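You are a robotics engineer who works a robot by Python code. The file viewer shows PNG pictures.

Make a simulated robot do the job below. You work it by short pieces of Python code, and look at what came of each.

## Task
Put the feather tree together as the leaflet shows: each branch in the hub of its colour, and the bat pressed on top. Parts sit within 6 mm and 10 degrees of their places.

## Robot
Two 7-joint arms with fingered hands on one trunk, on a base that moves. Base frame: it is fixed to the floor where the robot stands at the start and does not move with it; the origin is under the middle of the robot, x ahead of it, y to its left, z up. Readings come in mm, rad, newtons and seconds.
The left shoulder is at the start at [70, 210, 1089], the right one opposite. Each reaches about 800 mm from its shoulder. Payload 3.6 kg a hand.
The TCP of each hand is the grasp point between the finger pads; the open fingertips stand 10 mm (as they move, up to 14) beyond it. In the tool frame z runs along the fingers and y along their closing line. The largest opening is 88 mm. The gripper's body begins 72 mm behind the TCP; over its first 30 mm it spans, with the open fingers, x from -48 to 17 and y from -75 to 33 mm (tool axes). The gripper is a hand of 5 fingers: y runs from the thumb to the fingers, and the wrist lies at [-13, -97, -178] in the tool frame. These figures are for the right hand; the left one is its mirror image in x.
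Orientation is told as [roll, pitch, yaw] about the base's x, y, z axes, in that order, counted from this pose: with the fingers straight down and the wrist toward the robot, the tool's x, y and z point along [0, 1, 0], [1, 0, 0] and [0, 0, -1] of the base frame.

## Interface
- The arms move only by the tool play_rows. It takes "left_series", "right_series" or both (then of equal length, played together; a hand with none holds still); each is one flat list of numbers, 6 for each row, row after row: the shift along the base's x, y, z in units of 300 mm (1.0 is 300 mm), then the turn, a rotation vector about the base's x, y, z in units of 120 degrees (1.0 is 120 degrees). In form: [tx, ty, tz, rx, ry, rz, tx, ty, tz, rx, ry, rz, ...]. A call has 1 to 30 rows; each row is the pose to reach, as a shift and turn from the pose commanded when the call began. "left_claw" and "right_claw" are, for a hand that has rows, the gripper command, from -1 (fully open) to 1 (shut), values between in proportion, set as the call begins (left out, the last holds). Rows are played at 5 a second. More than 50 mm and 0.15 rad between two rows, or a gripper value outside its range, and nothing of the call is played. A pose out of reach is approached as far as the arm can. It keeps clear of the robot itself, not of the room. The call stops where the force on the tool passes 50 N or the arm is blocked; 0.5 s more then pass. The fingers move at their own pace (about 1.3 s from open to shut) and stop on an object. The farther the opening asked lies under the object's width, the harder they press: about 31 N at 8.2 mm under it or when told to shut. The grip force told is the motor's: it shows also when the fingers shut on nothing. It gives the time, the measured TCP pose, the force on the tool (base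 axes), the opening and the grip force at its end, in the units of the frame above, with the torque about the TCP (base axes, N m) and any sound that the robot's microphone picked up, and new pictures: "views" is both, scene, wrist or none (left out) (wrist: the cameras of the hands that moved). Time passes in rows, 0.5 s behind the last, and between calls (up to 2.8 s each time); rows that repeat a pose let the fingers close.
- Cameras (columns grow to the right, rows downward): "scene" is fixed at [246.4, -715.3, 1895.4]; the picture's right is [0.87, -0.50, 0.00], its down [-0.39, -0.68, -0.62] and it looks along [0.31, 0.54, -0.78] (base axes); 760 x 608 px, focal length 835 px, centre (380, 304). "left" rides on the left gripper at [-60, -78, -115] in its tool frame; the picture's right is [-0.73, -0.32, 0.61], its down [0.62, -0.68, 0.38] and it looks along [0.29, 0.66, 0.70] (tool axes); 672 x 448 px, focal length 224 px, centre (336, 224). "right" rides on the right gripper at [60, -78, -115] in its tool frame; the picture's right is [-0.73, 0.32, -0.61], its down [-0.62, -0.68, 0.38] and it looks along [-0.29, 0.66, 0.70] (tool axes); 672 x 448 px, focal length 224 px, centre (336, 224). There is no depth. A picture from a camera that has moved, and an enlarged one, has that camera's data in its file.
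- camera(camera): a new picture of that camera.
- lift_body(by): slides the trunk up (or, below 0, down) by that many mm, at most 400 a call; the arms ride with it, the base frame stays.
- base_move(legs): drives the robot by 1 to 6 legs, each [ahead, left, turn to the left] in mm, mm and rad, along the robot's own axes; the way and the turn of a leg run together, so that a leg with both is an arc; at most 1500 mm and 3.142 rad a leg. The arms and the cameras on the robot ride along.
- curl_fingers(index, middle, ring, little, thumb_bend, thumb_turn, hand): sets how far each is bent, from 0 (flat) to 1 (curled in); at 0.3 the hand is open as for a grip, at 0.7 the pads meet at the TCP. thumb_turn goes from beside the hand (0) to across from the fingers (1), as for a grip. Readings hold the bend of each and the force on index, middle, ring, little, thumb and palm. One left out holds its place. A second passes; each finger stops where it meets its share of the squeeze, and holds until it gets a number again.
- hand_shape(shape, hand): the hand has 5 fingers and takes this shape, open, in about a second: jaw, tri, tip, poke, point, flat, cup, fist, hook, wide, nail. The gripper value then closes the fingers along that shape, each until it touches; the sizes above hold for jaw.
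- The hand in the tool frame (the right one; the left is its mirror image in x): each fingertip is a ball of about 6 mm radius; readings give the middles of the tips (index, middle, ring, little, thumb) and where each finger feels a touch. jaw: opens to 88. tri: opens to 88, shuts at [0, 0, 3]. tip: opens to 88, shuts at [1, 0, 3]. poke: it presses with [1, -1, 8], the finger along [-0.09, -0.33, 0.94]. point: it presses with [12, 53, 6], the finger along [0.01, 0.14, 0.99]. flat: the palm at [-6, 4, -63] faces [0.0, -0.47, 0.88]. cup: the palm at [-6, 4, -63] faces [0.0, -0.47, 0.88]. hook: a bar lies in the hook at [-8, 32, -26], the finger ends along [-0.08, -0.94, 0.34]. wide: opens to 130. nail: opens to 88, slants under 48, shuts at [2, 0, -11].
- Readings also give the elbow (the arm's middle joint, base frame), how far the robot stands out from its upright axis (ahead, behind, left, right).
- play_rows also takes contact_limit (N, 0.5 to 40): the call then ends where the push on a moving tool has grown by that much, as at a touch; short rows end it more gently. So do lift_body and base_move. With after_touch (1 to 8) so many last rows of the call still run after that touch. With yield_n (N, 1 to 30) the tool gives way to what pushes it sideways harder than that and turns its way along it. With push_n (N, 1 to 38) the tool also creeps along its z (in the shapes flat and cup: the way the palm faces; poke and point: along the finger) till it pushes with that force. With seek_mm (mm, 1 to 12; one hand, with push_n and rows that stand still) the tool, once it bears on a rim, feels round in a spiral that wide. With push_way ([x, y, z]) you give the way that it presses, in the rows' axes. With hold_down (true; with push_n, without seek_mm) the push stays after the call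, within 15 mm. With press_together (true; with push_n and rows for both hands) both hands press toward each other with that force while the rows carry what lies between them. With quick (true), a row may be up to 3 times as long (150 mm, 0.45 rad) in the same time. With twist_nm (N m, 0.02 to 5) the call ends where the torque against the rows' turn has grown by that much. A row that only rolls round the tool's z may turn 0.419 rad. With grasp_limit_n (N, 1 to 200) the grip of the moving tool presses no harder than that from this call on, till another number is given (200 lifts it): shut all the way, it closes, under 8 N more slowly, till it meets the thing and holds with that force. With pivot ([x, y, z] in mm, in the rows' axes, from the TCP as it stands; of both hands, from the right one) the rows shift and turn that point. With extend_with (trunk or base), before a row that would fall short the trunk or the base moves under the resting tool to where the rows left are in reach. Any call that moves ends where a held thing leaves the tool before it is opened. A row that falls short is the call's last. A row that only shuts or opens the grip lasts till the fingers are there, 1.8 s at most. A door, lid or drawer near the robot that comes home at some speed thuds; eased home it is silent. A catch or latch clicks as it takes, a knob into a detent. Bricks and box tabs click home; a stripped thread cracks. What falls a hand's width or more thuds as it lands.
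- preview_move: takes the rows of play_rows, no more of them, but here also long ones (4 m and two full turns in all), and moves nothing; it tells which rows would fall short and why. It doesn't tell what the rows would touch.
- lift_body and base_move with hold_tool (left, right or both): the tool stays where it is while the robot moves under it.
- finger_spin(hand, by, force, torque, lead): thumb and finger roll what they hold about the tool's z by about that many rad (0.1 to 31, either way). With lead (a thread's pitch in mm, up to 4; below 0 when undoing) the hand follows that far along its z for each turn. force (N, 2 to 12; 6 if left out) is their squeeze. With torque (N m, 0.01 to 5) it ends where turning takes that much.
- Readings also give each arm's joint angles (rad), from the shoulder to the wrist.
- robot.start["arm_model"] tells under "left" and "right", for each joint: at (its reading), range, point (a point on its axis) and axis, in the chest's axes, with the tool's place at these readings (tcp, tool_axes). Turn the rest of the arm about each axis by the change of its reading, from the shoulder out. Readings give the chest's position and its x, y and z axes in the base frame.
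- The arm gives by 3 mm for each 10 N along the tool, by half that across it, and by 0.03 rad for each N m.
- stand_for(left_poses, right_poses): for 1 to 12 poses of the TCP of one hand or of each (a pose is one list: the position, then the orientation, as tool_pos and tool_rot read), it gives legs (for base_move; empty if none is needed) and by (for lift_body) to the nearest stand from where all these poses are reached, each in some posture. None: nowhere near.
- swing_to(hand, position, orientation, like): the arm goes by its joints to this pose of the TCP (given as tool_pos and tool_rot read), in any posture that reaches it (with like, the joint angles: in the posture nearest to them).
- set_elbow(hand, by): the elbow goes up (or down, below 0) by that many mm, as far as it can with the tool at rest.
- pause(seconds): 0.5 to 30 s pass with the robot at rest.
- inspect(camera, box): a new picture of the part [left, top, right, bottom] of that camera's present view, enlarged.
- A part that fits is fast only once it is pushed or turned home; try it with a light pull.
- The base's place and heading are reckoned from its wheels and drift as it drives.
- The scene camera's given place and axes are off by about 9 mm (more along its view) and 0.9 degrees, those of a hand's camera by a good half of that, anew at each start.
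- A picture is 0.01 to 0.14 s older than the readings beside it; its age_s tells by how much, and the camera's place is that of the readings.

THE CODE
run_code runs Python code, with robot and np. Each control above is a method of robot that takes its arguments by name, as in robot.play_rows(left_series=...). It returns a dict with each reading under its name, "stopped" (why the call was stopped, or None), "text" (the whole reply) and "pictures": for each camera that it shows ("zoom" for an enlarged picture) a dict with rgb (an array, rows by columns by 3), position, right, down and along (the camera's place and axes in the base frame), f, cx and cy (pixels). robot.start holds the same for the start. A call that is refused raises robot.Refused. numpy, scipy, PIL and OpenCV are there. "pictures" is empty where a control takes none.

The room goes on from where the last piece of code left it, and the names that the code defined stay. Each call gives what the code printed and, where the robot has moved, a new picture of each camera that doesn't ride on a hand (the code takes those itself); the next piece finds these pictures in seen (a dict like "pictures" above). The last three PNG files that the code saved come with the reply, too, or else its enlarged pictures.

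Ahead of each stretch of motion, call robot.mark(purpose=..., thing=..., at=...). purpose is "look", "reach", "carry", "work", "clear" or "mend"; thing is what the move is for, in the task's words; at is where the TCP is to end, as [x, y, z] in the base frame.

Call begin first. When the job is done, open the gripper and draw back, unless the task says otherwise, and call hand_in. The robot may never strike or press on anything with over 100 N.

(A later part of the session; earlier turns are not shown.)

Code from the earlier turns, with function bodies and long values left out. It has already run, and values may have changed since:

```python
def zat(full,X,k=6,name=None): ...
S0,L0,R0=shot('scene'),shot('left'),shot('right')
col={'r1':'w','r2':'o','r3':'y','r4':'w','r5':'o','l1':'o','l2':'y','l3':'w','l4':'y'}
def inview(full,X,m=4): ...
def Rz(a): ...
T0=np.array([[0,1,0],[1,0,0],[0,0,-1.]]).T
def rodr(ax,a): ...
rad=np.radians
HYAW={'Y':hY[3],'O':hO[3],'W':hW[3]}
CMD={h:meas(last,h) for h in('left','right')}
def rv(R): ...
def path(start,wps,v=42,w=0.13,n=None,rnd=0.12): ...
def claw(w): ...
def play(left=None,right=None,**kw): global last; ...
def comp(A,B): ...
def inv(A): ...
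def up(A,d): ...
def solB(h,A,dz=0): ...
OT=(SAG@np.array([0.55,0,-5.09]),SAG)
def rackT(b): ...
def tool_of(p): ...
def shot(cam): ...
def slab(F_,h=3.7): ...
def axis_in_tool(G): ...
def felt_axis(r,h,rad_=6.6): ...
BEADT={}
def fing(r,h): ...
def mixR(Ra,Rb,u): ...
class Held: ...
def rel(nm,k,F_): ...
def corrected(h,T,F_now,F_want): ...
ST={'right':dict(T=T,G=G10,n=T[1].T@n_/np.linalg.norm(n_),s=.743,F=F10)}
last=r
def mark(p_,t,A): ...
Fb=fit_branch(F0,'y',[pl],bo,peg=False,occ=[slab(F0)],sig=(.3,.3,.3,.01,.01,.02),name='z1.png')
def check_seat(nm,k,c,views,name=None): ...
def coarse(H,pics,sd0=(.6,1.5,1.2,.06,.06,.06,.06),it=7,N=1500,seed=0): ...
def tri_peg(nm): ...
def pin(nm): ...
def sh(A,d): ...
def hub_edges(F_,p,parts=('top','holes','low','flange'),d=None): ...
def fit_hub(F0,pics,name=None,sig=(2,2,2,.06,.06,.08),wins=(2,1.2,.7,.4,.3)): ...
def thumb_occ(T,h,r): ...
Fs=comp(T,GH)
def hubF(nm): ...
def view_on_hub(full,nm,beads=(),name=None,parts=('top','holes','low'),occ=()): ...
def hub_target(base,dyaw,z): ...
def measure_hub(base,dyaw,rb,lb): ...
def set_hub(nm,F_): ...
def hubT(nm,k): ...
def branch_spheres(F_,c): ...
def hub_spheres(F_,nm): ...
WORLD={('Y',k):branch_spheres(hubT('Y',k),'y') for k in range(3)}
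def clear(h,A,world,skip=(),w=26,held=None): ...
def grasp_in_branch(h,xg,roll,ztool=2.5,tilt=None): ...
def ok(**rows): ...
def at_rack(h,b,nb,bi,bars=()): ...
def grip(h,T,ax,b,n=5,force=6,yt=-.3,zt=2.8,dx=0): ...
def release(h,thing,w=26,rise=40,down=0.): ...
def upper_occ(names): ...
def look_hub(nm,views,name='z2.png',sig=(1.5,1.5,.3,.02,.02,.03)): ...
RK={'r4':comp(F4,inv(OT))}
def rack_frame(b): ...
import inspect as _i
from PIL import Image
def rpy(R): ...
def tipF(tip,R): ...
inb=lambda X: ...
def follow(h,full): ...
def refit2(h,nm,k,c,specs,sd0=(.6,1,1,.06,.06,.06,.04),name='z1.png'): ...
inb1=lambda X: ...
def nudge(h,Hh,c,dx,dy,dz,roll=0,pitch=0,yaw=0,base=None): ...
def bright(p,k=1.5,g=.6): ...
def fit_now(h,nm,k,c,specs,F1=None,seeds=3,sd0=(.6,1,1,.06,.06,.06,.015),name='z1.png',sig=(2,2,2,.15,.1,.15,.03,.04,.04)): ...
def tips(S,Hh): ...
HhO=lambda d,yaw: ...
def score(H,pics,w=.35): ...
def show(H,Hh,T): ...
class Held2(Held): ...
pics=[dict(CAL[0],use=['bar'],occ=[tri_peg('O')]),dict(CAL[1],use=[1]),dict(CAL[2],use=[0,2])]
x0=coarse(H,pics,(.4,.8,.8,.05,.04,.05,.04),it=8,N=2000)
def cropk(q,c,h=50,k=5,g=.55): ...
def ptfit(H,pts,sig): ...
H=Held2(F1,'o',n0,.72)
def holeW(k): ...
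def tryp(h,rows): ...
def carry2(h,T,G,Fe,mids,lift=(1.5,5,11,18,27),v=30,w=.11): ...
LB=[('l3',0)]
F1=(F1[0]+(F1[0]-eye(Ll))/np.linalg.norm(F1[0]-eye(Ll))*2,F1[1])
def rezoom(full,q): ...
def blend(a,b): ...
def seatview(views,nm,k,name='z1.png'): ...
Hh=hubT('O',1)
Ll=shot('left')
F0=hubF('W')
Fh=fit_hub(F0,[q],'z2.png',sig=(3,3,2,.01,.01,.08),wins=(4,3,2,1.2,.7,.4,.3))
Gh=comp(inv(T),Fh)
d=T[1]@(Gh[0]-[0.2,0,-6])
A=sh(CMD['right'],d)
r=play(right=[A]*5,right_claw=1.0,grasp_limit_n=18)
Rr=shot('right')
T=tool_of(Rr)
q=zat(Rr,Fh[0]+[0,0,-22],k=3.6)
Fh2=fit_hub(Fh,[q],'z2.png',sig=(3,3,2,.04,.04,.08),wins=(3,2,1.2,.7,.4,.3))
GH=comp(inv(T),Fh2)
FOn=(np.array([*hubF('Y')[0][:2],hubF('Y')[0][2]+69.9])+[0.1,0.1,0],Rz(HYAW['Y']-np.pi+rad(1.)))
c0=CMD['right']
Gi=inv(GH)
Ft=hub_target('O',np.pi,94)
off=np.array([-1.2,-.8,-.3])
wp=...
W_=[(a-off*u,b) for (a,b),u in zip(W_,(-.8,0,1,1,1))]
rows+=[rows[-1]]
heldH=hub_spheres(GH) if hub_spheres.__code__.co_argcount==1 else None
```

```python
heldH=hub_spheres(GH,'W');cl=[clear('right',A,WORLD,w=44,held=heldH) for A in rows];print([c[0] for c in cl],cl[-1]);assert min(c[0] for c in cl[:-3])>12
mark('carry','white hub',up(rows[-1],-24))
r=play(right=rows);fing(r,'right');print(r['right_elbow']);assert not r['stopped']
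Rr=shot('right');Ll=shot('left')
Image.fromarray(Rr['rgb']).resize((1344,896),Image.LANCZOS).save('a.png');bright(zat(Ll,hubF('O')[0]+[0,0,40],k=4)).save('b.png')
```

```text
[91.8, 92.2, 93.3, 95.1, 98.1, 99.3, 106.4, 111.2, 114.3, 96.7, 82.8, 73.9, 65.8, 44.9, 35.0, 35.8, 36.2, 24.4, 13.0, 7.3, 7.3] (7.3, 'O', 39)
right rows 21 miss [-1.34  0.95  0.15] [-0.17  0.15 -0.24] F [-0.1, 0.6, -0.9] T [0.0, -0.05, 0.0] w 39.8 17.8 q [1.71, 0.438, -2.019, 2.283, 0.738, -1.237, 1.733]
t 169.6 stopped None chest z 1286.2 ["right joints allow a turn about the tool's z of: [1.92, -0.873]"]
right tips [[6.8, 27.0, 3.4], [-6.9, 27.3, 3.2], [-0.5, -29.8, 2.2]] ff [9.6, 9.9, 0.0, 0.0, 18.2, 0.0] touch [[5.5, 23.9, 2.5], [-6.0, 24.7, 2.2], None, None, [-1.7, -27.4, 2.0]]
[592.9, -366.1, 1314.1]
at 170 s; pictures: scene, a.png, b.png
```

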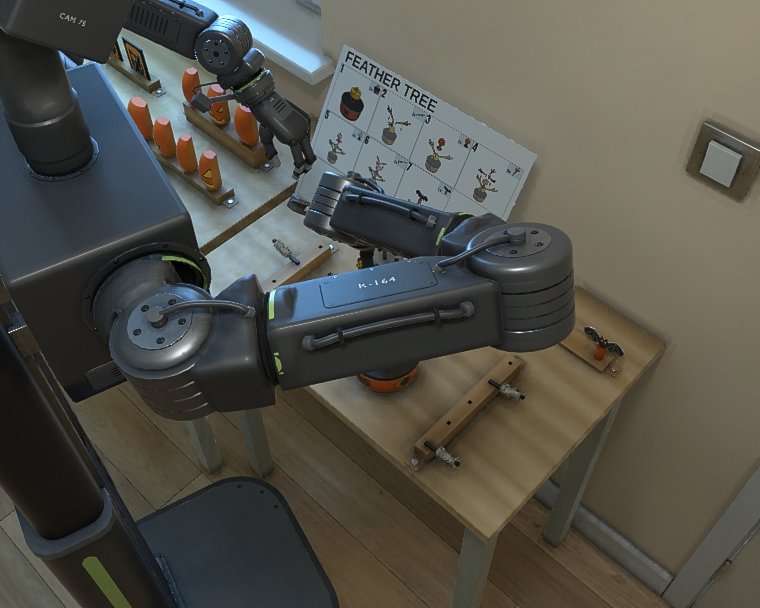

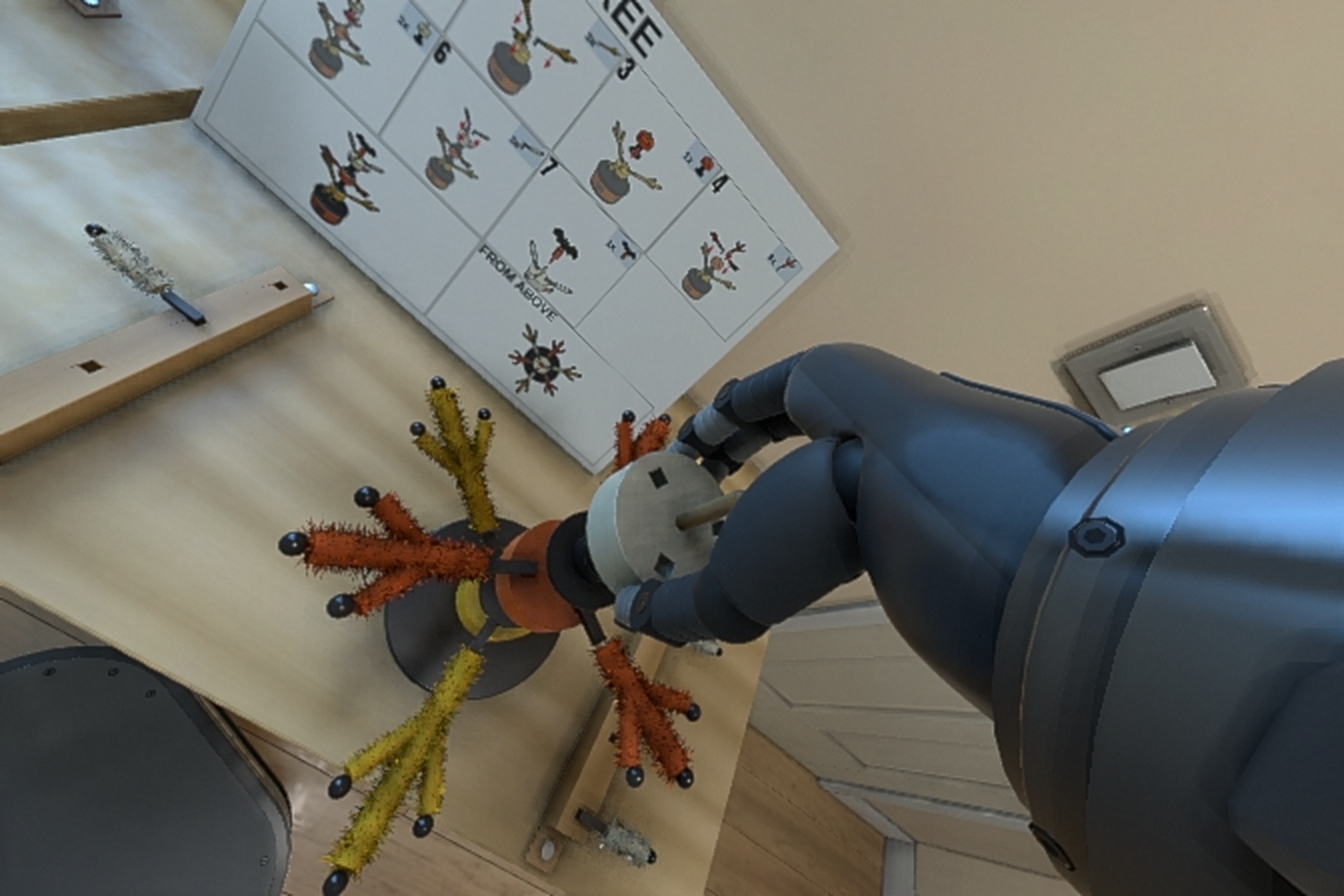

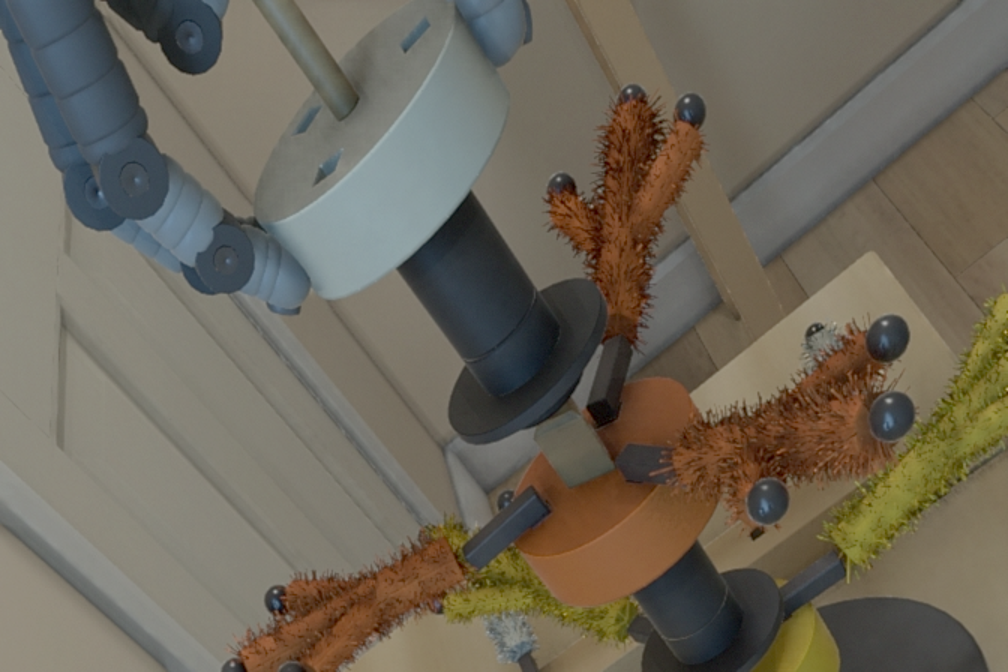

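```python
T,Fh,D=measure_hub('O',np.pi,[('l3',0),('r1',0)],[('l3',0)])
```

```text
view right [-0.17  0.15 -0.37] [-0.05  0.02 -0.01] inl 71 of 110 beads 2
view left [-0.33  0.45 -0.55] [ 0.02  0.03 -0.01] inl 97 of 184 beads 1
right 98/130 med 0.10; left 139/224 med 0.14
d [-0.08  0.35 -0.33] [-0.53 -0.24  0.78] +- [0.03 0.04 0.03] [0.06 0.07 0.26]
top [-0.49 -0.83 92.99] socket [ 0.08 -1.2  23.99] rot [-0.31 -0.47  0.6 ] in hand [-0.44 -1.3  -5.96] tool-cmd [-1.22  0.42 -0.99]
at 170 s; pictures: z1.png, z2.png
```

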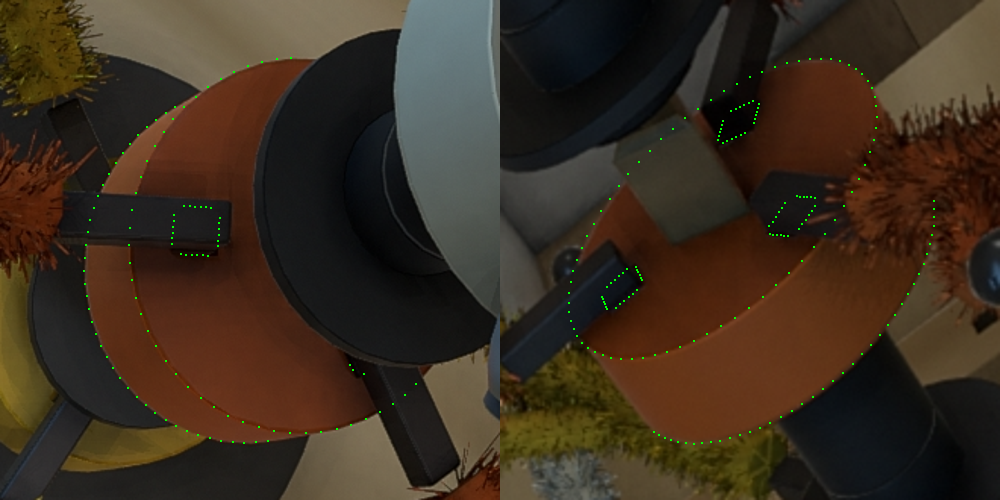

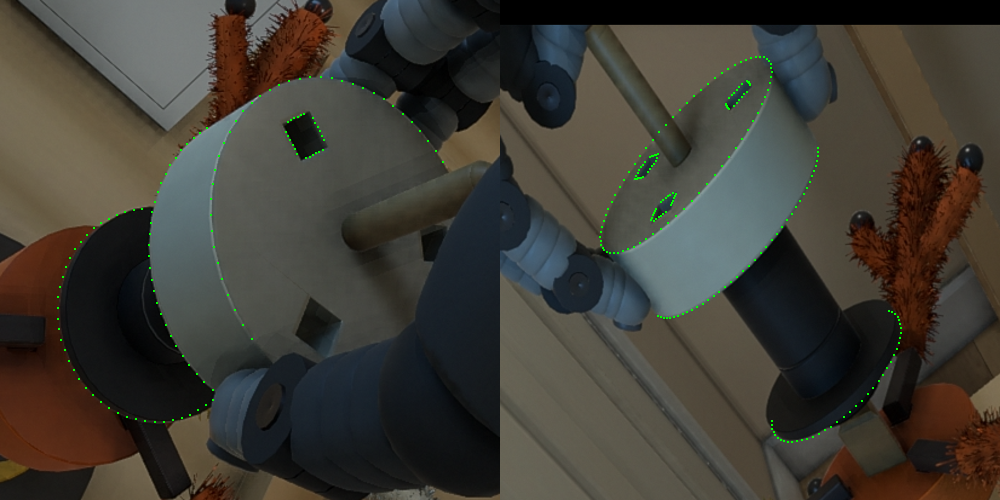

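```python
W_=[corrected('right',T,Fh,hub_target('O',np.pi,z)) for z in (90.5,88,85.5,82,78,74,71,69.2)]
r=play(right=W_,contact_limit=5);fing(r,'right')
T,Fh,D=measure_hub('O',np.pi,[('l3',0),('r1',0)],[('l3',0)])
```

```text
right rows 8 miss [-0.82 -0.38  0.03] [ 0.05  0.12 -0.16] F [0.0, 0.4, 1.0] T [-0.01, 0.0, 0.0] w 40.0 17.9 q [1.651, 0.426, -2.065, 2.257, 0.641, -1.236, 1.77]
t 171.6 stopped None chest z 1288.9 ["right joints allow a turn about the tool's z of: [1.745, -1.047]"]
right tips [[6.8, 27.0, 3.4], [-6.9, 27.3, 3.2], [-0.5, -29.8, 2.2]] ff [9.9, 9.7, 0.1, 0.0, 18.3, 0.1] touch [[5.7, 24.4, 2.9], [-5.0, 23.7, 2.4], None, None, [-1.3, -27.6, 2.2]]
view right [-0.19  1.12 -0.47] [-0.1  -0.13  0.07] inl 73 of 94 beads 2
view left [-0.3   0.36 -1.  ] [ 0.04  0.01 -0.05] inl 67 of 117 beads 1
right 95/130 med 0.08; left 120/224 med 0.17
d [-0.17  0.5  -0.37] [-0.89 -0.49  1.13] +- [0.03 0.05 0.04] [0.07 0.06 0.27]
top [-0.27  0.81 69.62] socket [-0.22  0.22  0.62] rot [-0.49 -0.04  0.44] in hand [-0.6  -1.22 -5.91] tool-cmd [-0.82 -0.12 -0.53]
at 172 s; pictures: scene, z1.png, z2.png
```

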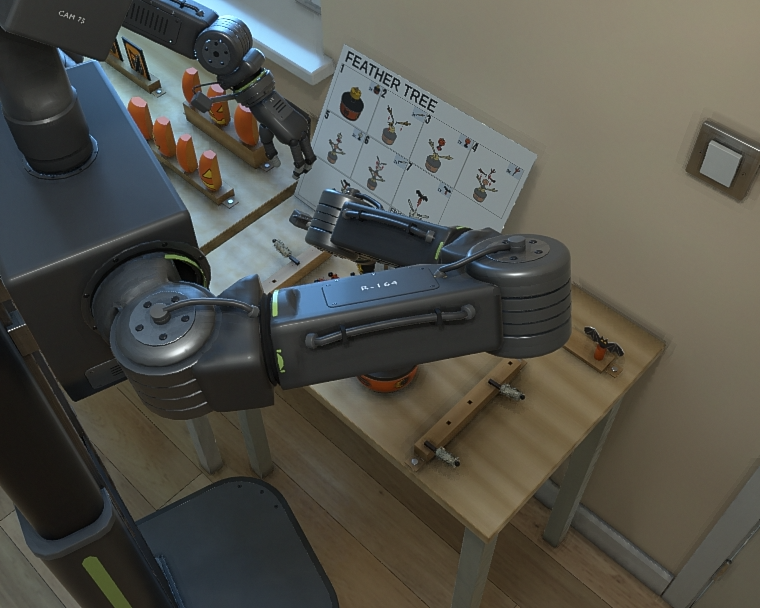

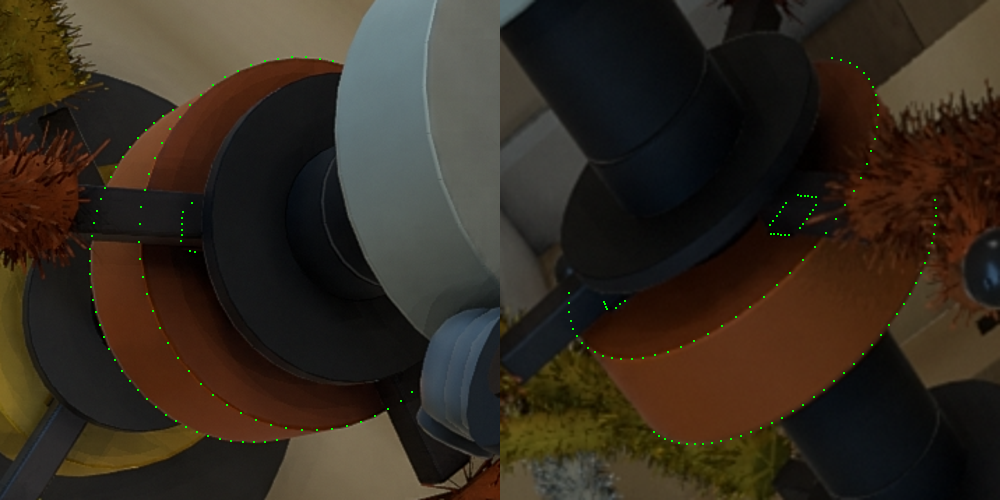

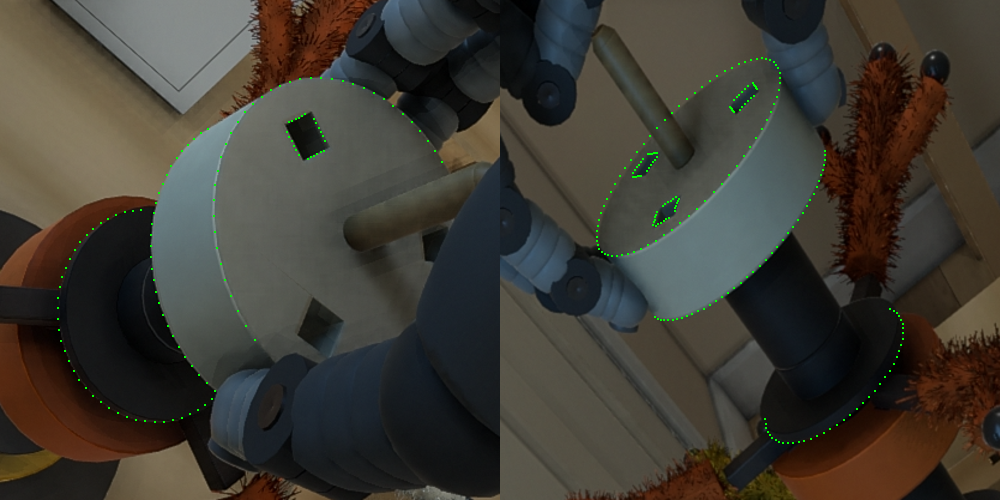

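```python
set_hub('W',Fh);WORLD['W']=hub_spheres(Fh,'W')
print(rackT('r4')[0],np.degrees(rv(rackT('r4')[1])),rackT('r1')[0],BEADT['w'],col['r4'])
def gpose(F_,g):return comp(comp(F_,inv(OT)),g)
for roll,tilt in((0,8),(0,12.6),(3,8),(3,12.6),(6,10),(-3,12.6)):
    g=grasp_in_branch('right',33,roll,1.5,tilt);A=gpose(rackT('r4'),g);E=gpose(hubT('W',1),g)
    print(roll,tilt,A[0],rpy(A[1]),[clear('right',up(A,z),WORLD,skip=('r4',),w=24) for z in(0,25,50,80)],round(solB('right',E)[0],2),clear('right',E,WORLD,w=24))
```

```text
[ 750.8  -178.04  785.8 ] [  1.54  -0.84 -69.1 ] [ 607.43 -220.64  785.47] [[58.22 -0.04 16.11]] w
0 8 [ 761.99 -208.2   796.48] [-8.97 -1.64 20.89] [(19.0, ('O', 2), 21), (0.1, ('O', 2), 20), (0.6, ('O', 2), 20), (21.5, ('O', 2), 19)] 0.32 (14.9, 'W', 0)
0 12.6 [ 761.95 -208.09  796.46] [-13.57  -1.64  20.89] [(11.6, ('O', 2), 18), (0.8, ('O', 2), 20), (-11.5, ('O', 2), 20), (11.7, ('O', 2), 19)] 0.29 (14.9, 'W', 0)
3 8 [ 762.06 -208.17  796.48] [-8.96  1.32 20.43] [(12.8, ('O', 2), 21), (-2.0, ('O', 2), 20), (4.6, ('O', 2), 20), (26.8, ('O', 2), 19)] 0.34 (14.6, 'W', 0)
3 12.6 [ 762.02 -208.06  796.46] [-13.56   1.27  20.19] [(14.2, ('O', 2), 18), (-4.3, ('O', 2), 21), (-6.1, ('O', 2), 20), (17.6, ('O', 2), 19)] 0.32 (14.6, 'W', 0)
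6 10 [ 762.12 -208.09  796.47] [-10.99   4.25  19.75] [(9.9, ('O', 2), 21), (-3.2, ('O', 2), 21), (6.2, ('O', 2), 20), (28.8, ('O', 2), 19)] 0.36 (14.3, 'W', 0)
-3 12.6 [ 761.88 -208.12  796.45] [-13.6   -4.56  21.6 ] [(9.6, ('O', 2), 18), (4.2, ('O', 2), 21), (-9.6, ('O', 2), 20), (6.7, ('O', 2), 19)] 0.27 (15.1, 'W', 0)
at 172 s; pictures: none, as the robot has not moved
```

```python
for tilt in (6,3,0,-3):
  for roll in (0,4,8,12):
    g=grasp_in_branch('right',33,roll,1.5,tilt);A=gpose(rackT('r4'),g);E=gpose(hubT('W',1),g)
    print(roll,tilt,[clear('right',up(A,z),WORLD,skip=('r4',),w=24)[0] for z in(0,12,25,37,50,80)],clear('right',A,WORLD,skip=('r4',),w=24)[1:],round(solB('right',E)[0],2),clear('right',E,WORLD,w=24))
```

```text
0 6 [18.6, 9.7, 2.2, 0.4, 5.8, 25.9] (('O', 2), 21) 0.33 (15.0, 'W', 0)
4 6 [10.5, 3.2, 1.6, 3.5, 11.2, 32.9] (('O', 2), 21) 0.36 (14.5, 'W', 0)
8 6 [7.9, 5.1, 6.9, 10.9, 19.2, 40.6] (('O', 2), 21) 0.4 (14.0, 'W', 0)
12 6 [13.6, 14.5, 15.6, 20.3, 28.4, 48.8] (('O', 2), 21) 0.44 (13.5, 'W', 0)
0 3 [18.4, 11.8, 7.3, 7.8, 13.6, 32.5] (('O', 2), 21) 0.35 (15.1, 'W', 0)
4 3 [13.3, 10.0, 7.9, 11.1, 18.7, 39.2] (('O', 2), 21) 0.38 (14.5, 'W', 0)
8 3 [12.3, 12.6, 13.1, 17.8, 26.0, 46.6] (('O', 2), 21) 0.42 (13.9, 'W', 0)
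12 3 [18.0, 18.9, 21.0, 26.3, 34.5, 54.4] (('O', 2), 21) 0.46 (13.4, 'W', 0)
0 0 [20.9, 16.6, 13.8, 15.5, 21.4, 39.2] (('O', 2), 21) 0.37 (15.2, 'W', 0)
4 0 [19.0, 15.6, 15.2, 19.0, 26.4, 45.6] (('O', 2), 21) 0.4 (14.5, 'W', 0)
8 0 [19.3, 18.4, 20.1, 25.1, 33.1, 52.7] (('O', 2), 21) 0.44 (13.9, 'W', 0)
12 0 [24.6, 24.5, 27.4, 33.0, 40.7, 57.5] (('O', 2), 21) 0.48 (13.3, 'W', 0)
0 -3 [25.5, 22.2, 20.9, 23.3, 28.7, 45.9] (('O', 2), 21) 0.39 (15.3, 'W', 0)
4 -3 [25.0, 22.1, 22.9, 26.9, 33.6, 52.2] (('O', 2), 20) 0.42 (14.6, 'W', 0)
8 -3 [26.4, 25.3, 27.7, 32.7, 39.8, 59.0] (('O', 2), 20) 0.46 (13.9, 'W', 0)
12 -3 [30.7, 31.0, 34.5, 40.0, 47.1, 60.0] (('O', 2), 20) 0.5 (13.2, 'W', 0)
at 172 s; pictures: none, as the robot has not moved
```

```python
gR=grasp_in_branch('right',33,4,1.0,0);AR=gpose(rackT('r4'),gR);Apre=sh(AR,[.9,1.0,1.2])
c0=CMD['right'];xo=-c0[1][:,0]
R1=[c0,c0,up(c0,5),up(c0,15),sh(c0,xo*4+[0,0,28]),sh(c0,xo*18+[0,0,38]),sh(c0,xo*38+[5,0,41])]
print([clear('right',A,WORLD,w=66) for A in R1]);ok(right=R1)
R2=path(R1[-1],[(np.array([715,-160,1020.]),mixR(c0[1],AR[1],.4)),(np.array([780,-220,915.]),AR[1]),sh(Apre,[5,-4,45]),up(Apre,18),Apre],v=34,w=.1);R2+=[R2[-1]]
print(len(R2),[clear('right',A,WORLD,skip=('r4',),w=40)[0] for A in R2],[clear('right',A,{'r4':WORLD['r4']},w=24)[0] for A in R2[-5:]]);ok(right=R1+R2)
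mark('clear','white hub',R1[-1])
r=play(right=R1,right_claw=claw(66));assert not r['stopped']
mark('reach','white branch',AR)
r=play(right=R2,right_claw=claw(24));fing(r,'right');assert not r['stopped']
T,G,ax=at_rack('right','r4',[('r1',0)],[0])
```

```text
[(1.1, 'W', 2), (1.1, 'W', 2), (2.2, 'W', 2), (7.4, 'W', 2), (17.7, 'W', 2), (28.6, 'W', 0), (37.2, 'W', 2)]
every row is in reach
13 [35.3, 53.7, 72.4, 77.3, 81.6, 75.1, 76.5, 72.6, 45.0, 21.1, 16.5, 18.2, 18.2] [50.5, 22.0, 5.0, 2.9, 2.9]
every row is in reach
right rows 7 miss [-1.33 -1.41 -1.  ] [ 0.16  0.15 -0.16] F [0.5, -0.2, -0.1] T [0.0, 0.01, 0.01] w 66.1 0.1 q [1.777, 0.578, -2.054, 2.309, 0.752, -1.155, 1.649]
t 174.5 stopped None chest z 1290.9 ["right joints allow a turn about the tool's z of: [2.094, -0.873]"]
right rows 13 miss [-1.65 -1.63 -2.4 ] [-0.27 -0.11  0.04] F [0.1, -0.3, 0.0] T [0.01, 0.02, 0.01] w 23.9 0.0 q [1.189, 0.613, -2.063, 1.436, 0.436, -0.504, 1.326]
t 177.3 stopped None chest z 1290.6 ["right joints allow a turn about the tool's z of: [2.094, -0.524]"]
right tips [[7.1, 18.3, 3.7], [-7.3, 17.8, 4.6], [-0.3, -17.8, 1.9]] ff [0.1, 0.1, 0.0, 0.0, 0.0, 0.0] touch None
right 74/81 med 0.08
pnp 1 (array([ 0.26,  0.63,  0.14,  0.  , -0.  ,  0.  ]), np.float64(0.006024838747094918))
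bead right 0 0.01 None
right 69/76 med 0.05
d [ 0.06  0.09 -0.06] [ 0.17  0.14 -0.27] +- [0.11 0.16 0.25] [0.56 0.56 0.45] extra []
[array([6.76, 0.21, 0.98]), array([-0.25,  0.06, -0.53]), array([-7.27, -0.09, -2.04])] tool-cmd [-1.15 -0.93 -2.57]
at 177 s; pictures: scene, z1.png
```

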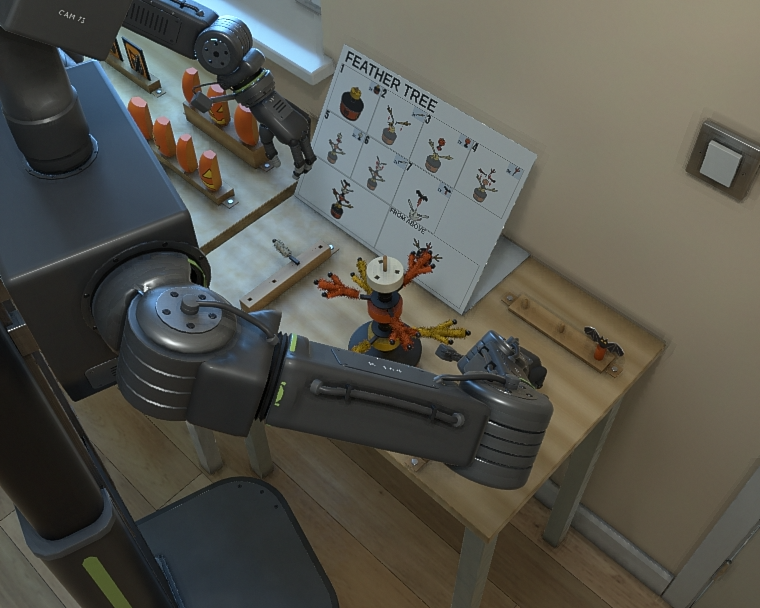

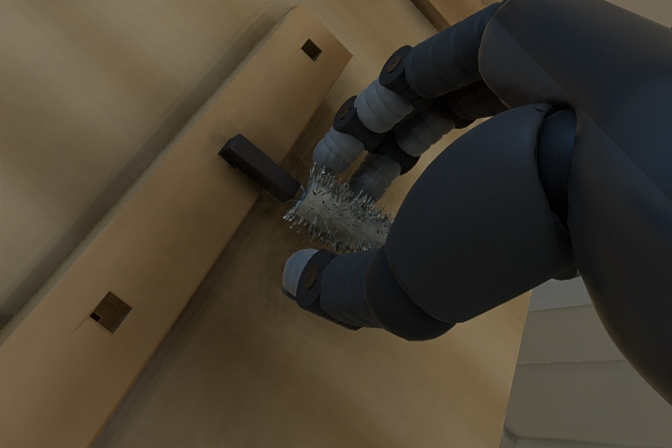

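```python
T,G=grip('right',T,ax,'r4',force=6.5,zt=.6,dx=0)
Rr=shot('right');F0=rackT('r4');zat(Rr,F0[0]+F0[1]@[25,0,5],k=3.5,name='b.png')
Ll=shot('left');look_hub('W',[(Ll,LB),(S0,None)],sig=(2,2,.3,.02,.02,.03));WORLD['W']=hub_spheres(hubF('W'),'W')
```

```text
right rows 5 miss [ 0.09 -0.1  -0.71] [-0.27 -0.11  0.04] F [-0.3, -0.2, -0.2] T [-0.01, 0.0, -0.03] w 8.4 7.0 q [1.192, 0.611, -2.063, 1.436, 0.442, -0.506, 1.325]
t 178.9 stopped None chest z 1290.6 ["right joints allow a turn about the tool's z of: [2.094, -0.524]"]
right tips [[7.1, 9.5, 2.9], [-7.6, 8.9, 3.2], [0.0, -11.5, 1.8]] ff [2.5, 2.1, 0.0, 0.0, 4.8, 0.0] touch [[6.9, 5.1, 2.3], [-7.0, 5.0, 1.8], None, None, [0.4, -5.7, 2.1]]
felt [ 0.18 -0.22  1.47]
view left [-0.34  0.44 -0.25] [0.02 0.03 0.01] inl 57 of 99 beads 1
left 150/184 med 0.08; scene 153/184 med 0.06
d [ 0.14 -0.68  0.43] [ 0.75  0.08 -0.14] +- [0.03 0.03 0.02] [0.08 0.09 0.15]
W on Y [ -0.25   0.06 139.96] [0.26 0.05 1.3 ]
at 179 s; pictures: scene, b.png, z2.png
```

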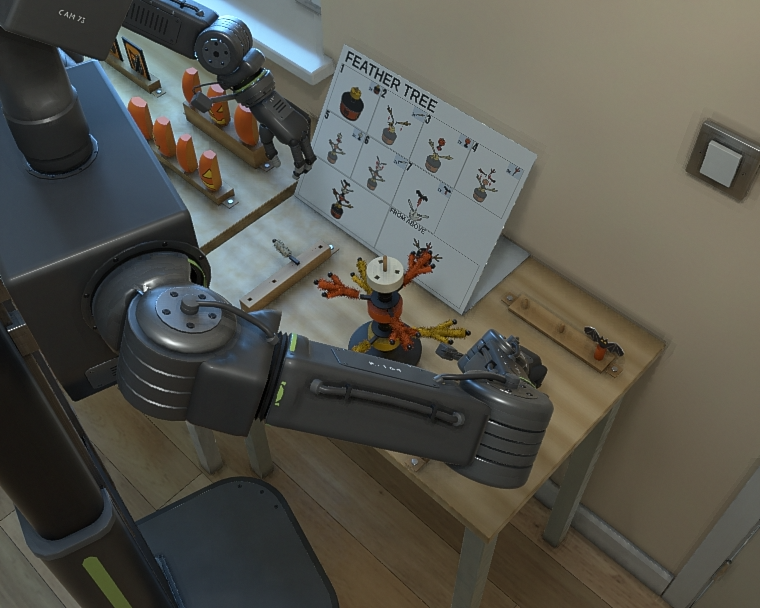

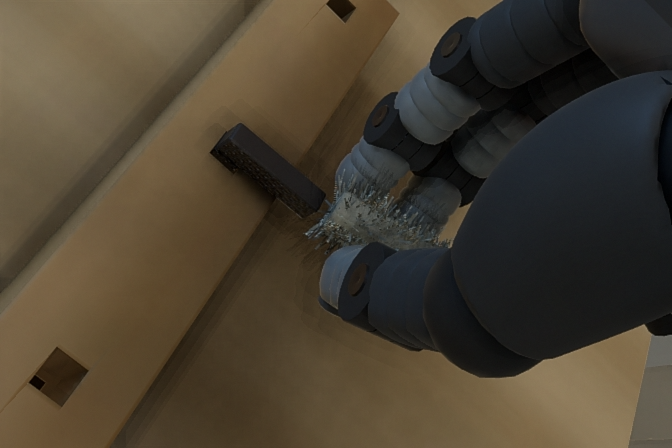

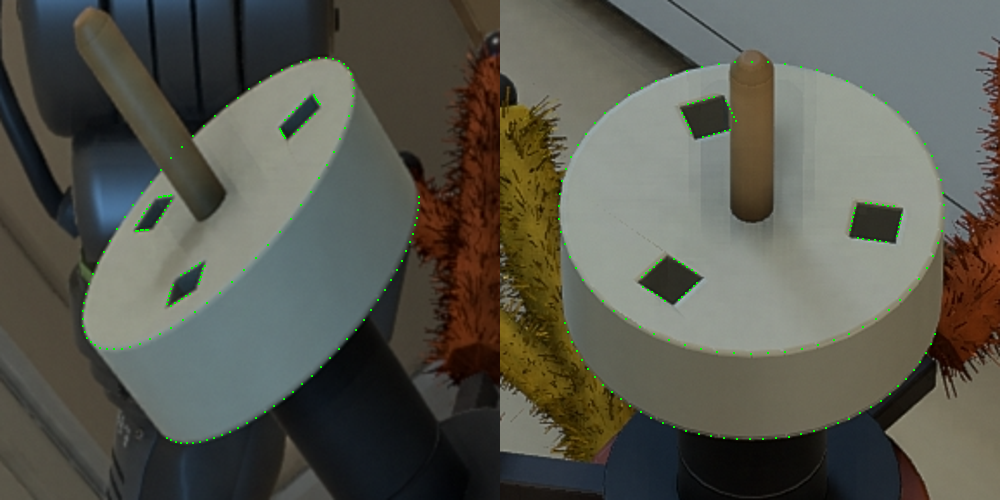

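```python
Fe=up(hubT('W',1),21.0)
rows=carry2('right',T,G,Fe,[((757,-182,880),.1),((735,-160,985),.5),((675,-98,1036),.92)],v=30)
held=branch_spheres(G,'w');W2={k:v for k,v in WORLD.items() if k!='r4'}
cl=[clear('right',A,W2,w=10,held=held) for A in rows];print(len(rows),[c[0] for c in cl]);ok(right=rows+[up(rows[-1],-22)]);assert min(c[0] for c in cl[:-3])>12
mark('carry','white branch',up(rows[-1],-21))
r=play(right=rows);fing(r,'right');print(r['right_elbow'],felt_axis(r,'right'));assert not r['stopped'];WORLD.pop('r4')
Rr=shot('right');Ll=shot('left')
Hh=hubT('W',1);bright(zat(Rr,Hh[0]+Hh[1]@[20,0,10],k=3)).save('a.png');bright(zat(Ll,Hh[0]+Hh[1]@[15,0,15])).save('b.png')
look_hub('W',[(Rr,[('r1',0)]),(Ll,LB)])
follow('right',Rr);rel('W',1,ST['right']['F']);print('tool-cmd',ST['right']['T'][0]-CMD['right'][0])
```

```text
19 [17.6, 16.9, 15.2, 14.6, 15.8, 20.6, 39.9, 39.7, 33.7, 36.3, 52.8, 72.1, 84.2, 62.7, 42.5, 22.2, 7.2, 4.7, 4.7]
every row is in reach
right rows 19 miss [  94.23 -119.95 -206.43] [  1.24  -1.11 -29.15] F [0.4, -0.5, -0.1] T [-0.03, 0.0, -0.06] w 0.2 3.7 q [1.285, 0.66, -2.086, 1.552, 0.503, -0.559, 1.299]
t 180.8 stopped stopped in row 8 (right hand): the held thing left the tool; the commanded pose is now the measured one chest z 1290.5 ["right joints allow a turn about the tool's z of: [2.269, -0.524]", 'stopped in row 8 (right hand): the held thing left the tool; the commanded pose is now the measured one']
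right tips [[6.6, 3.3, 4.3], [-7.0, 3.2, 3.4], [0.8, -6.2, 1.6]] ff [0.1, 0.0, 0.0, 0.1, 0.0, 0.1] touch None
Traceback (most recent call last):
  File "code183", line 6, in <module>
    r=play(right=rows);fing(r,'right');print(r['right_elbow'],felt_axis(r,'right'));assert not r['stopped'];WORLD.pop('r4')
                                                              ~~~~~~~~~^^^^^^^^^^^
  File "code43", line 4, in felt_axis
    tips=np.array(r[h+'_fingertips']);tc=r[h+'_touch'];c=[]
                                         ~^^^^^^^^^^^^
KeyError: 'right_touch'
at 181 s; pictures: scene
```

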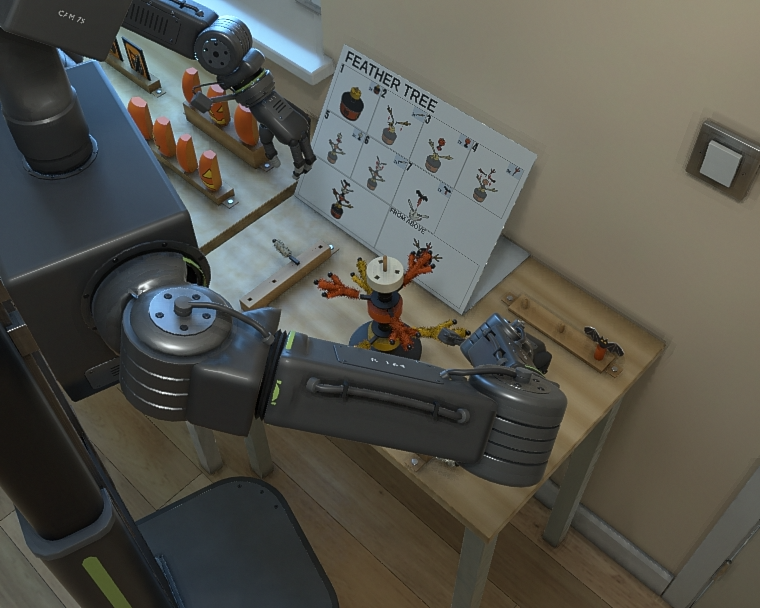

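```python
print(last['text'])
Rr=shot('right');Ll=shot('left');F0=rackT('r4')
bright(zat(Rr,F0[0]+F0[1]@[25,0,0],k=2.5)).save('a.png');bright(zat(Ll,F0[0]+F0[1]@[25,0,10],k=6)).save('b.png')
```

```text
clock: 180.8
left_tool_pos: [605.3, 200.7, 1004.6]
left_tool_rot: [-0.003, -0.001, -1.039]
left_force: [-0.5, 0.5, -0.3]
left_ft_torque: [0.01, 0.02, 0.03]
left_grip_width: 26.4
left_grasp_force: 0.0
left_shape: tri
left_bend: [0.57, 0.58, 0.95, 0.96, 0.58, 1.0]
left_finger forces: [0.0, 0.0, 0.0, 0.0, 0.1, 0.0]
left_fingertips: [[-6.6, 20.1, 4.2], [7.3, 19.1, 3.0], [21.4, -5.3, -46.1], [29.3, -5.7, -51.3], [-0.2, -20.5, 3.1]]
left_joint angles: [2.04, 1.477, -2.457, 2.248, 1.593, -0.604, -0.412]
left_elbow: [354.2, 465.3, 1292.5]
right_tool_pos: [763.5, -208.6, 831.1]
right_tool_rot: [-0.023, 0.043, 0.36]
right_force: [0.4, -0.5, -0.1]
right_ft_torque: [-0.03, 0.0, -0.06]
right_grip_width: 0.2
right_grasp_force: 3.7
right_shape: tri
right_bend: [0.7, 0.71, 0.95, 0.96, 0.7, 1.0]
right_finger forces: [0.1, 0.0, 0.0, 0.1, 0.0, 0.1]
right_fingertips: [[6.6, 3.3, 4.3], [-7.0, 3.2, 3.4], [-20.9, -5.4, -46.3], [-30.5, -7.3, -51.6], [0.8, -6.2, 1.6]]
right_joint angles: [1.285, 0.66, -2.086, 1.552, 0.503, -0.559, 1.299]
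right_elbow: [545.9, -426.5, 1202.8]
right joints allow a turn about the tool's z of: [2.269, -0.524]
trunk travel left (down, up): [-825.0, 115.0]
robot x, y, heading: [228.0, -46.9, 0.003]
stands out: [574.0, 267.0, 584.0, 455.0]
chest position: [234.6, -49.2, 1290.5]
chest axes: [[1.0, 0.0004, -0.0025], [-0.0004, 1.0, -0.0006], [0.0025, 0.0006, 1.0]]
stopped in row 8 (right hand): the held thing left the tool; the commanded pose is now the measured one
at 181 s; pictures: a.png, b.png
```

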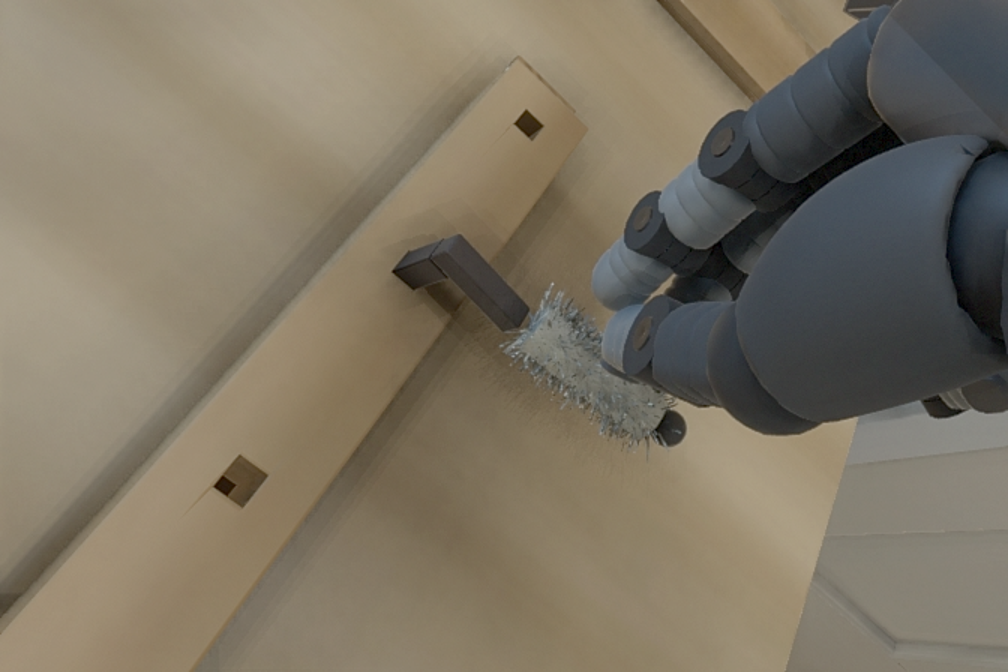

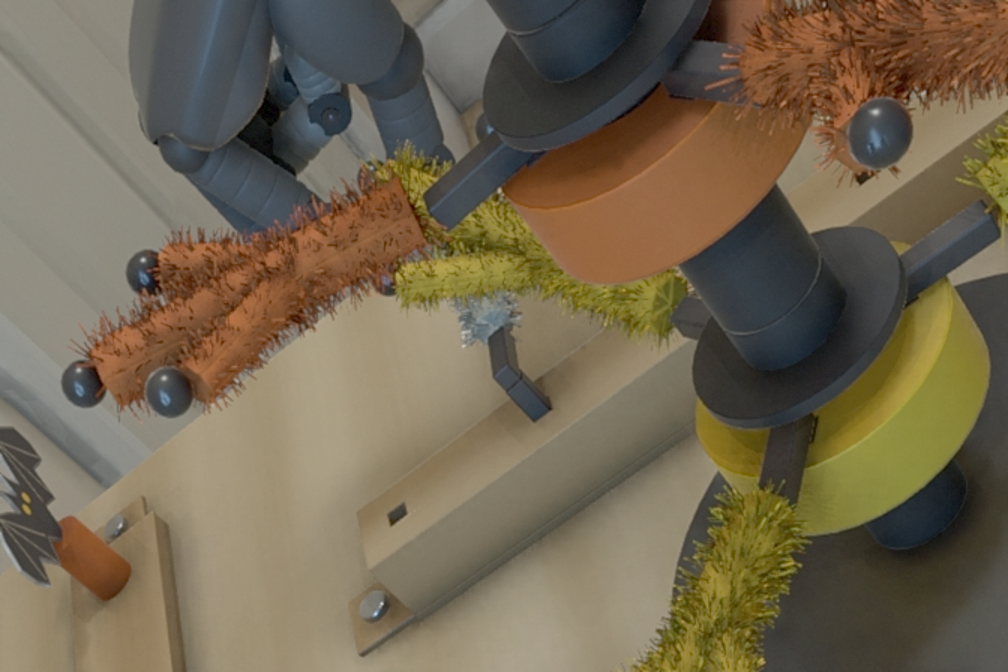

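```python
WORLD['r4']=WORLD.get('r4',branch_spheres(rackT('r4'),'w'))
view_on_hub(Ll,'Y',LB,occ=upper_occ('OW'))
view_on_hub(Rr,'Y',[('r1',0)],occ=upper_occ('OW')) if inview(Rr,hubF('Y')[0],20) else print('no hub in right view')
o_,M_=rack_frame('r1');print(M_,RK['r4'],RK['r1'],RK['r3'])
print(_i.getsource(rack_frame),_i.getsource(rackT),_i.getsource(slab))
F0=rackT('r4');F1=(F0[0]+[0,0,11],F0[1]@rodr([0,1,0],rad(3)))
H=Held(F1,'w',F1[1][:,1],1.0);pics=[]
for f_,u,kw in[(Rr,['L'],{}),(Rr,[0],{}),(Ll,['L'],{})]:
    q=zat(f_,F1[0]+F1[1]@([5,0,-2] if u[0]=='L' else BEADT['w'][0]));q['use']=u;q['keep']=lambda X:X[2]>F0[0][2]+.8;pics.append(q)
x0=coarse(H,pics,(.8,.8,2,.06,.06,.06,1e-4),it=8,N=2000);Fb=H.fit(pics,x0,sig=(2,2,3,.15,.15,.15,1e-4,1e-4,1e-4),wins=(.9,.6,.4,.3),name='z1.png')
Fs=(F0[0],Rz(rad(-73.7)));D=comp(inv(Fs),Fb);print('origin',D[0],'tip',D[0]+D[1]@[0,0,-16.2],'rot',np.degrees(rv(D[1])))
```

```text
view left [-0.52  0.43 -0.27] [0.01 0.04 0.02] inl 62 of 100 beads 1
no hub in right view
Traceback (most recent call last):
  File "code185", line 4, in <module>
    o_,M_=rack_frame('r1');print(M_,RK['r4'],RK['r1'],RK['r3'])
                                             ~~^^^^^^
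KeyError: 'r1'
at 181 s; pictures: 1119_zoom.png, 1120_zoom.png
```

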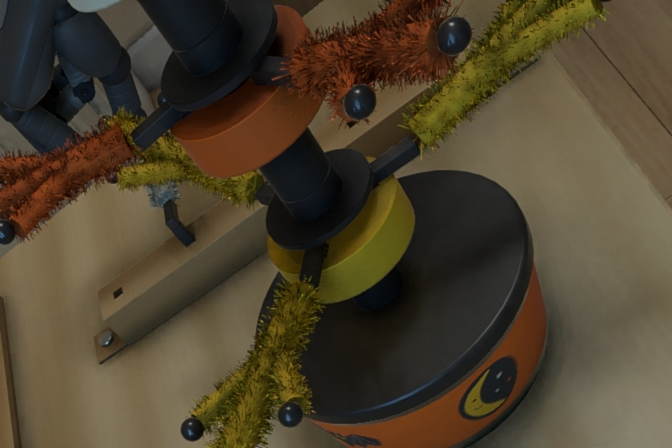

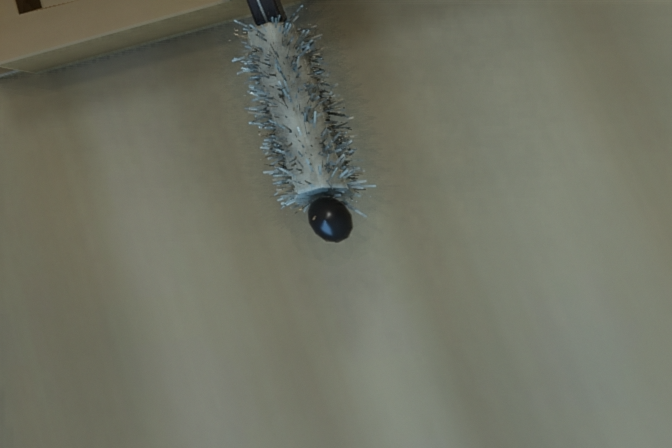

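```python
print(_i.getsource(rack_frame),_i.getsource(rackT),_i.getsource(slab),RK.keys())
F0=rackT('r4');F1=(F0[0]+[0,0,11],F0[1]@rodr([0,1,0],rad(3)))
H=Held(F1,'w',F1[1][:,1],1.0);pics=[]
for f_,u,kw in[(Rr,['L'],{}),(Rr,[0],{}),(Ll,['L'],{})]:
    q=zat(f_,F1[0]+F1[1]@([5,0,-2] if u[0]=='L' else BEADT['w'][0]));q['use']=u;q['keep']=lambda X:X[2]>F0[0][2]+.8;pics.append(q)
x0=coarse(H,pics,(.8,.8,2,.06,.06,.06,1e-4),it=8,N=2000);Fb=H.fit(pics,x0,sig=(2,2,3,.15,.15,.15,1e-4,1e-4,1e-4),wins=(.9,.6,.4,.3),name='z1.png')
Fs=(F0[0],Rz(rad(-73.7)));D=comp(inv(Fs),Fb);print('origin',D[0],'tip',D[0]+D[1]@[0,0,-16.2],'rot',np.degrees(rv(D[1])))
print(np.degrees(rv(rackT('r1')[1])),np.degrees(rv(rackT('r3')[1])),tool_of(Rr)[0]-CMD['right'][0])
```

```text
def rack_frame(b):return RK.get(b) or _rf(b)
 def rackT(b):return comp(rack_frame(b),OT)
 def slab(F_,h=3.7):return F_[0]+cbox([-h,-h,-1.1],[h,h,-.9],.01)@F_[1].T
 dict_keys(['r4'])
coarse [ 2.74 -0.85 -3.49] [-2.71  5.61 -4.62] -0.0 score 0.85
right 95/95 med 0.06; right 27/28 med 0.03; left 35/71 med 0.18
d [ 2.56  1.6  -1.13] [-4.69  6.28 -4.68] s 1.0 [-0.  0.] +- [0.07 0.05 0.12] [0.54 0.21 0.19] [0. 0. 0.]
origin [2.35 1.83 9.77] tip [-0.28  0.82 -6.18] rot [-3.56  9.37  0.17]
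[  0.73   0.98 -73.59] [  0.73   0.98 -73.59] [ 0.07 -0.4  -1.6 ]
at 181 s; pictures: z1.png
```

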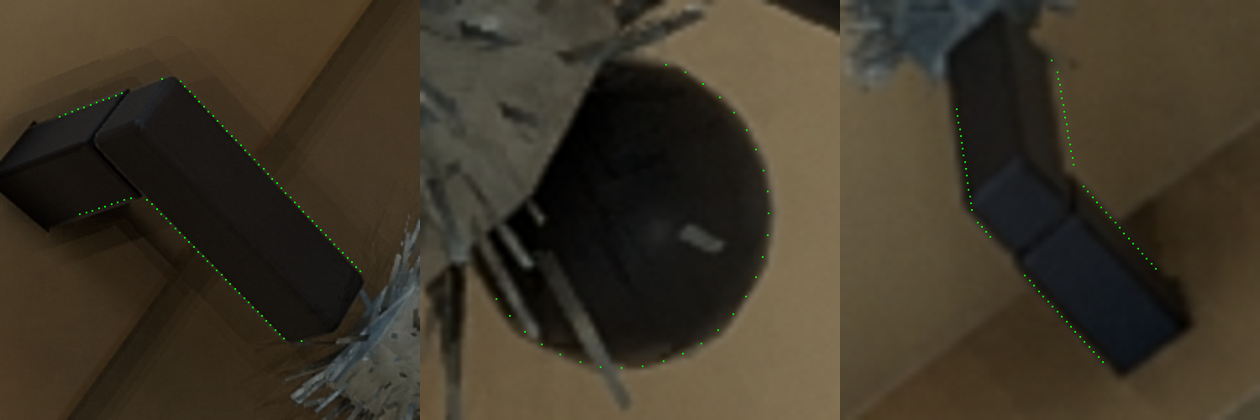

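```python
RK['r4']=comp(Fb,inv(OT));WORLD['r4']=branch_spheres(Fb,'w');Tn=tool_of(Rr)
gR=grasp_in_branch('right',32.5,4,.6,9);AR=gpose(Fb,gR);print(AR[0],rpy(AR[1]),Tn[0],rpy(Tn[1]))
A=(CMD['right'][0]+AR[0]-Tn[0]+[0,0,.5],AR[1]@Tn[1].T@CMD['right'][1])
rows=[CMD['right']]+path(CMD['right'],[up(A,16),A],v=7,w=.03);rows+=[rows[-1]]
print(len(rows),[clear('right',a,WORLD,skip=('r4',),w=24)[0] for a in rows],[clear('right',a,{'r4':WORLD['r4']},w=24)[0] for a in rows]);ok(right=rows)
mark('mend','white branch',AR)
r=play(right=rows,right_claw=claw(24));fing(r,'right');assert not r['stopped']
Rr=shot('right');Ll=shot('left');view_on_hub(Ll,'Y',LB,occ=upper_occ('OW'))
print('tool by readings - cmd',tool_of(Rr)[0]-CMD['right'][0])
# the branch has not moved: fix this view on it
q=zat(Rr,Fb[0]+Fb[1]@[5,0,-2]);q['use']=['L'];q['keep']=lambda X:X[2]>F0[0][2]+.8
H=Held(Fb,'w',Fb[1][:,1],1.0);Fq=H.fit([q],None,sig=(1.5,1.5,1.5,.01,.01,.01,1e-4,1e-4,1e-4),wins=(2,1.2,.8,.5,.3),name='z1.png')
T=tool_of(Rr);T=(T[0]+Fb[0]-Fq[0],T[1]);G=comp(inv(T),Fb);ax=axis_in_tool(G);print(ax)
zat(Rr,Fb[0]+Fb[1]@[25,0,5],k=3.5,name='b.png');
```

```text
[ 763.02 -211.23  800.02] [-0.76  7.53 16.71] [ 763.57 -209.    829.5 ] [-1.32  2.41 20.63]
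10 [17.9, 18.0, 18.5, 19.6, 21.1, 21.8, 21.1, 21.3, 21.2, 21.2] [20.5, 19.3, 16.1, 12.9, 9.9, 6.8, 4.5, 4.2, 4.3, 4.3]
every row is in reach
right rows 10 miss [-0.75  1.42 -1.21] [-0.02 -0.09  0.15] F [0.2, 0.9, 0.0] T [-0.01, 0.0, -0.03] w 23.9 0.1 q [1.276, 0.565, -2.152, 1.417, 0.66, -0.529, 1.281]
t 183.6 stopped None chest z 1288.5 ["right joints allow a turn about the tool's z of: [1.92, -0.349]"]
right tips [[7.7, 18.3, 3.8], [-6.7, 18.1, 2.8], [0.6, -17.8, 1.7]] ff [0.1, 0.0, 0.0, 0.0, 0.0, 0.0] touch None
view left [-0.35  0.47 -0.23] [0.02 0.03 0.01] inl 58 of 99 beads 1
tool by readings - cmd [-0.21  0.44 -1.65]
right 90/90 med 0.04
d [ 0.4   1.54 -0.21] [ 0.01  0.12 -0.2 ] s 1.0 [0. 0.] +- [0.29 0.42 0.63] [0.55 0.47 0.36] [0. 0. 0.]
[array([5.37, 1.67, 1.34]), array([-1.79,  1.61,  0.9 ]), array([-8.95,  1.56,  0.46])]
at 184 s; pictures: scene, z1.png, b.png
```

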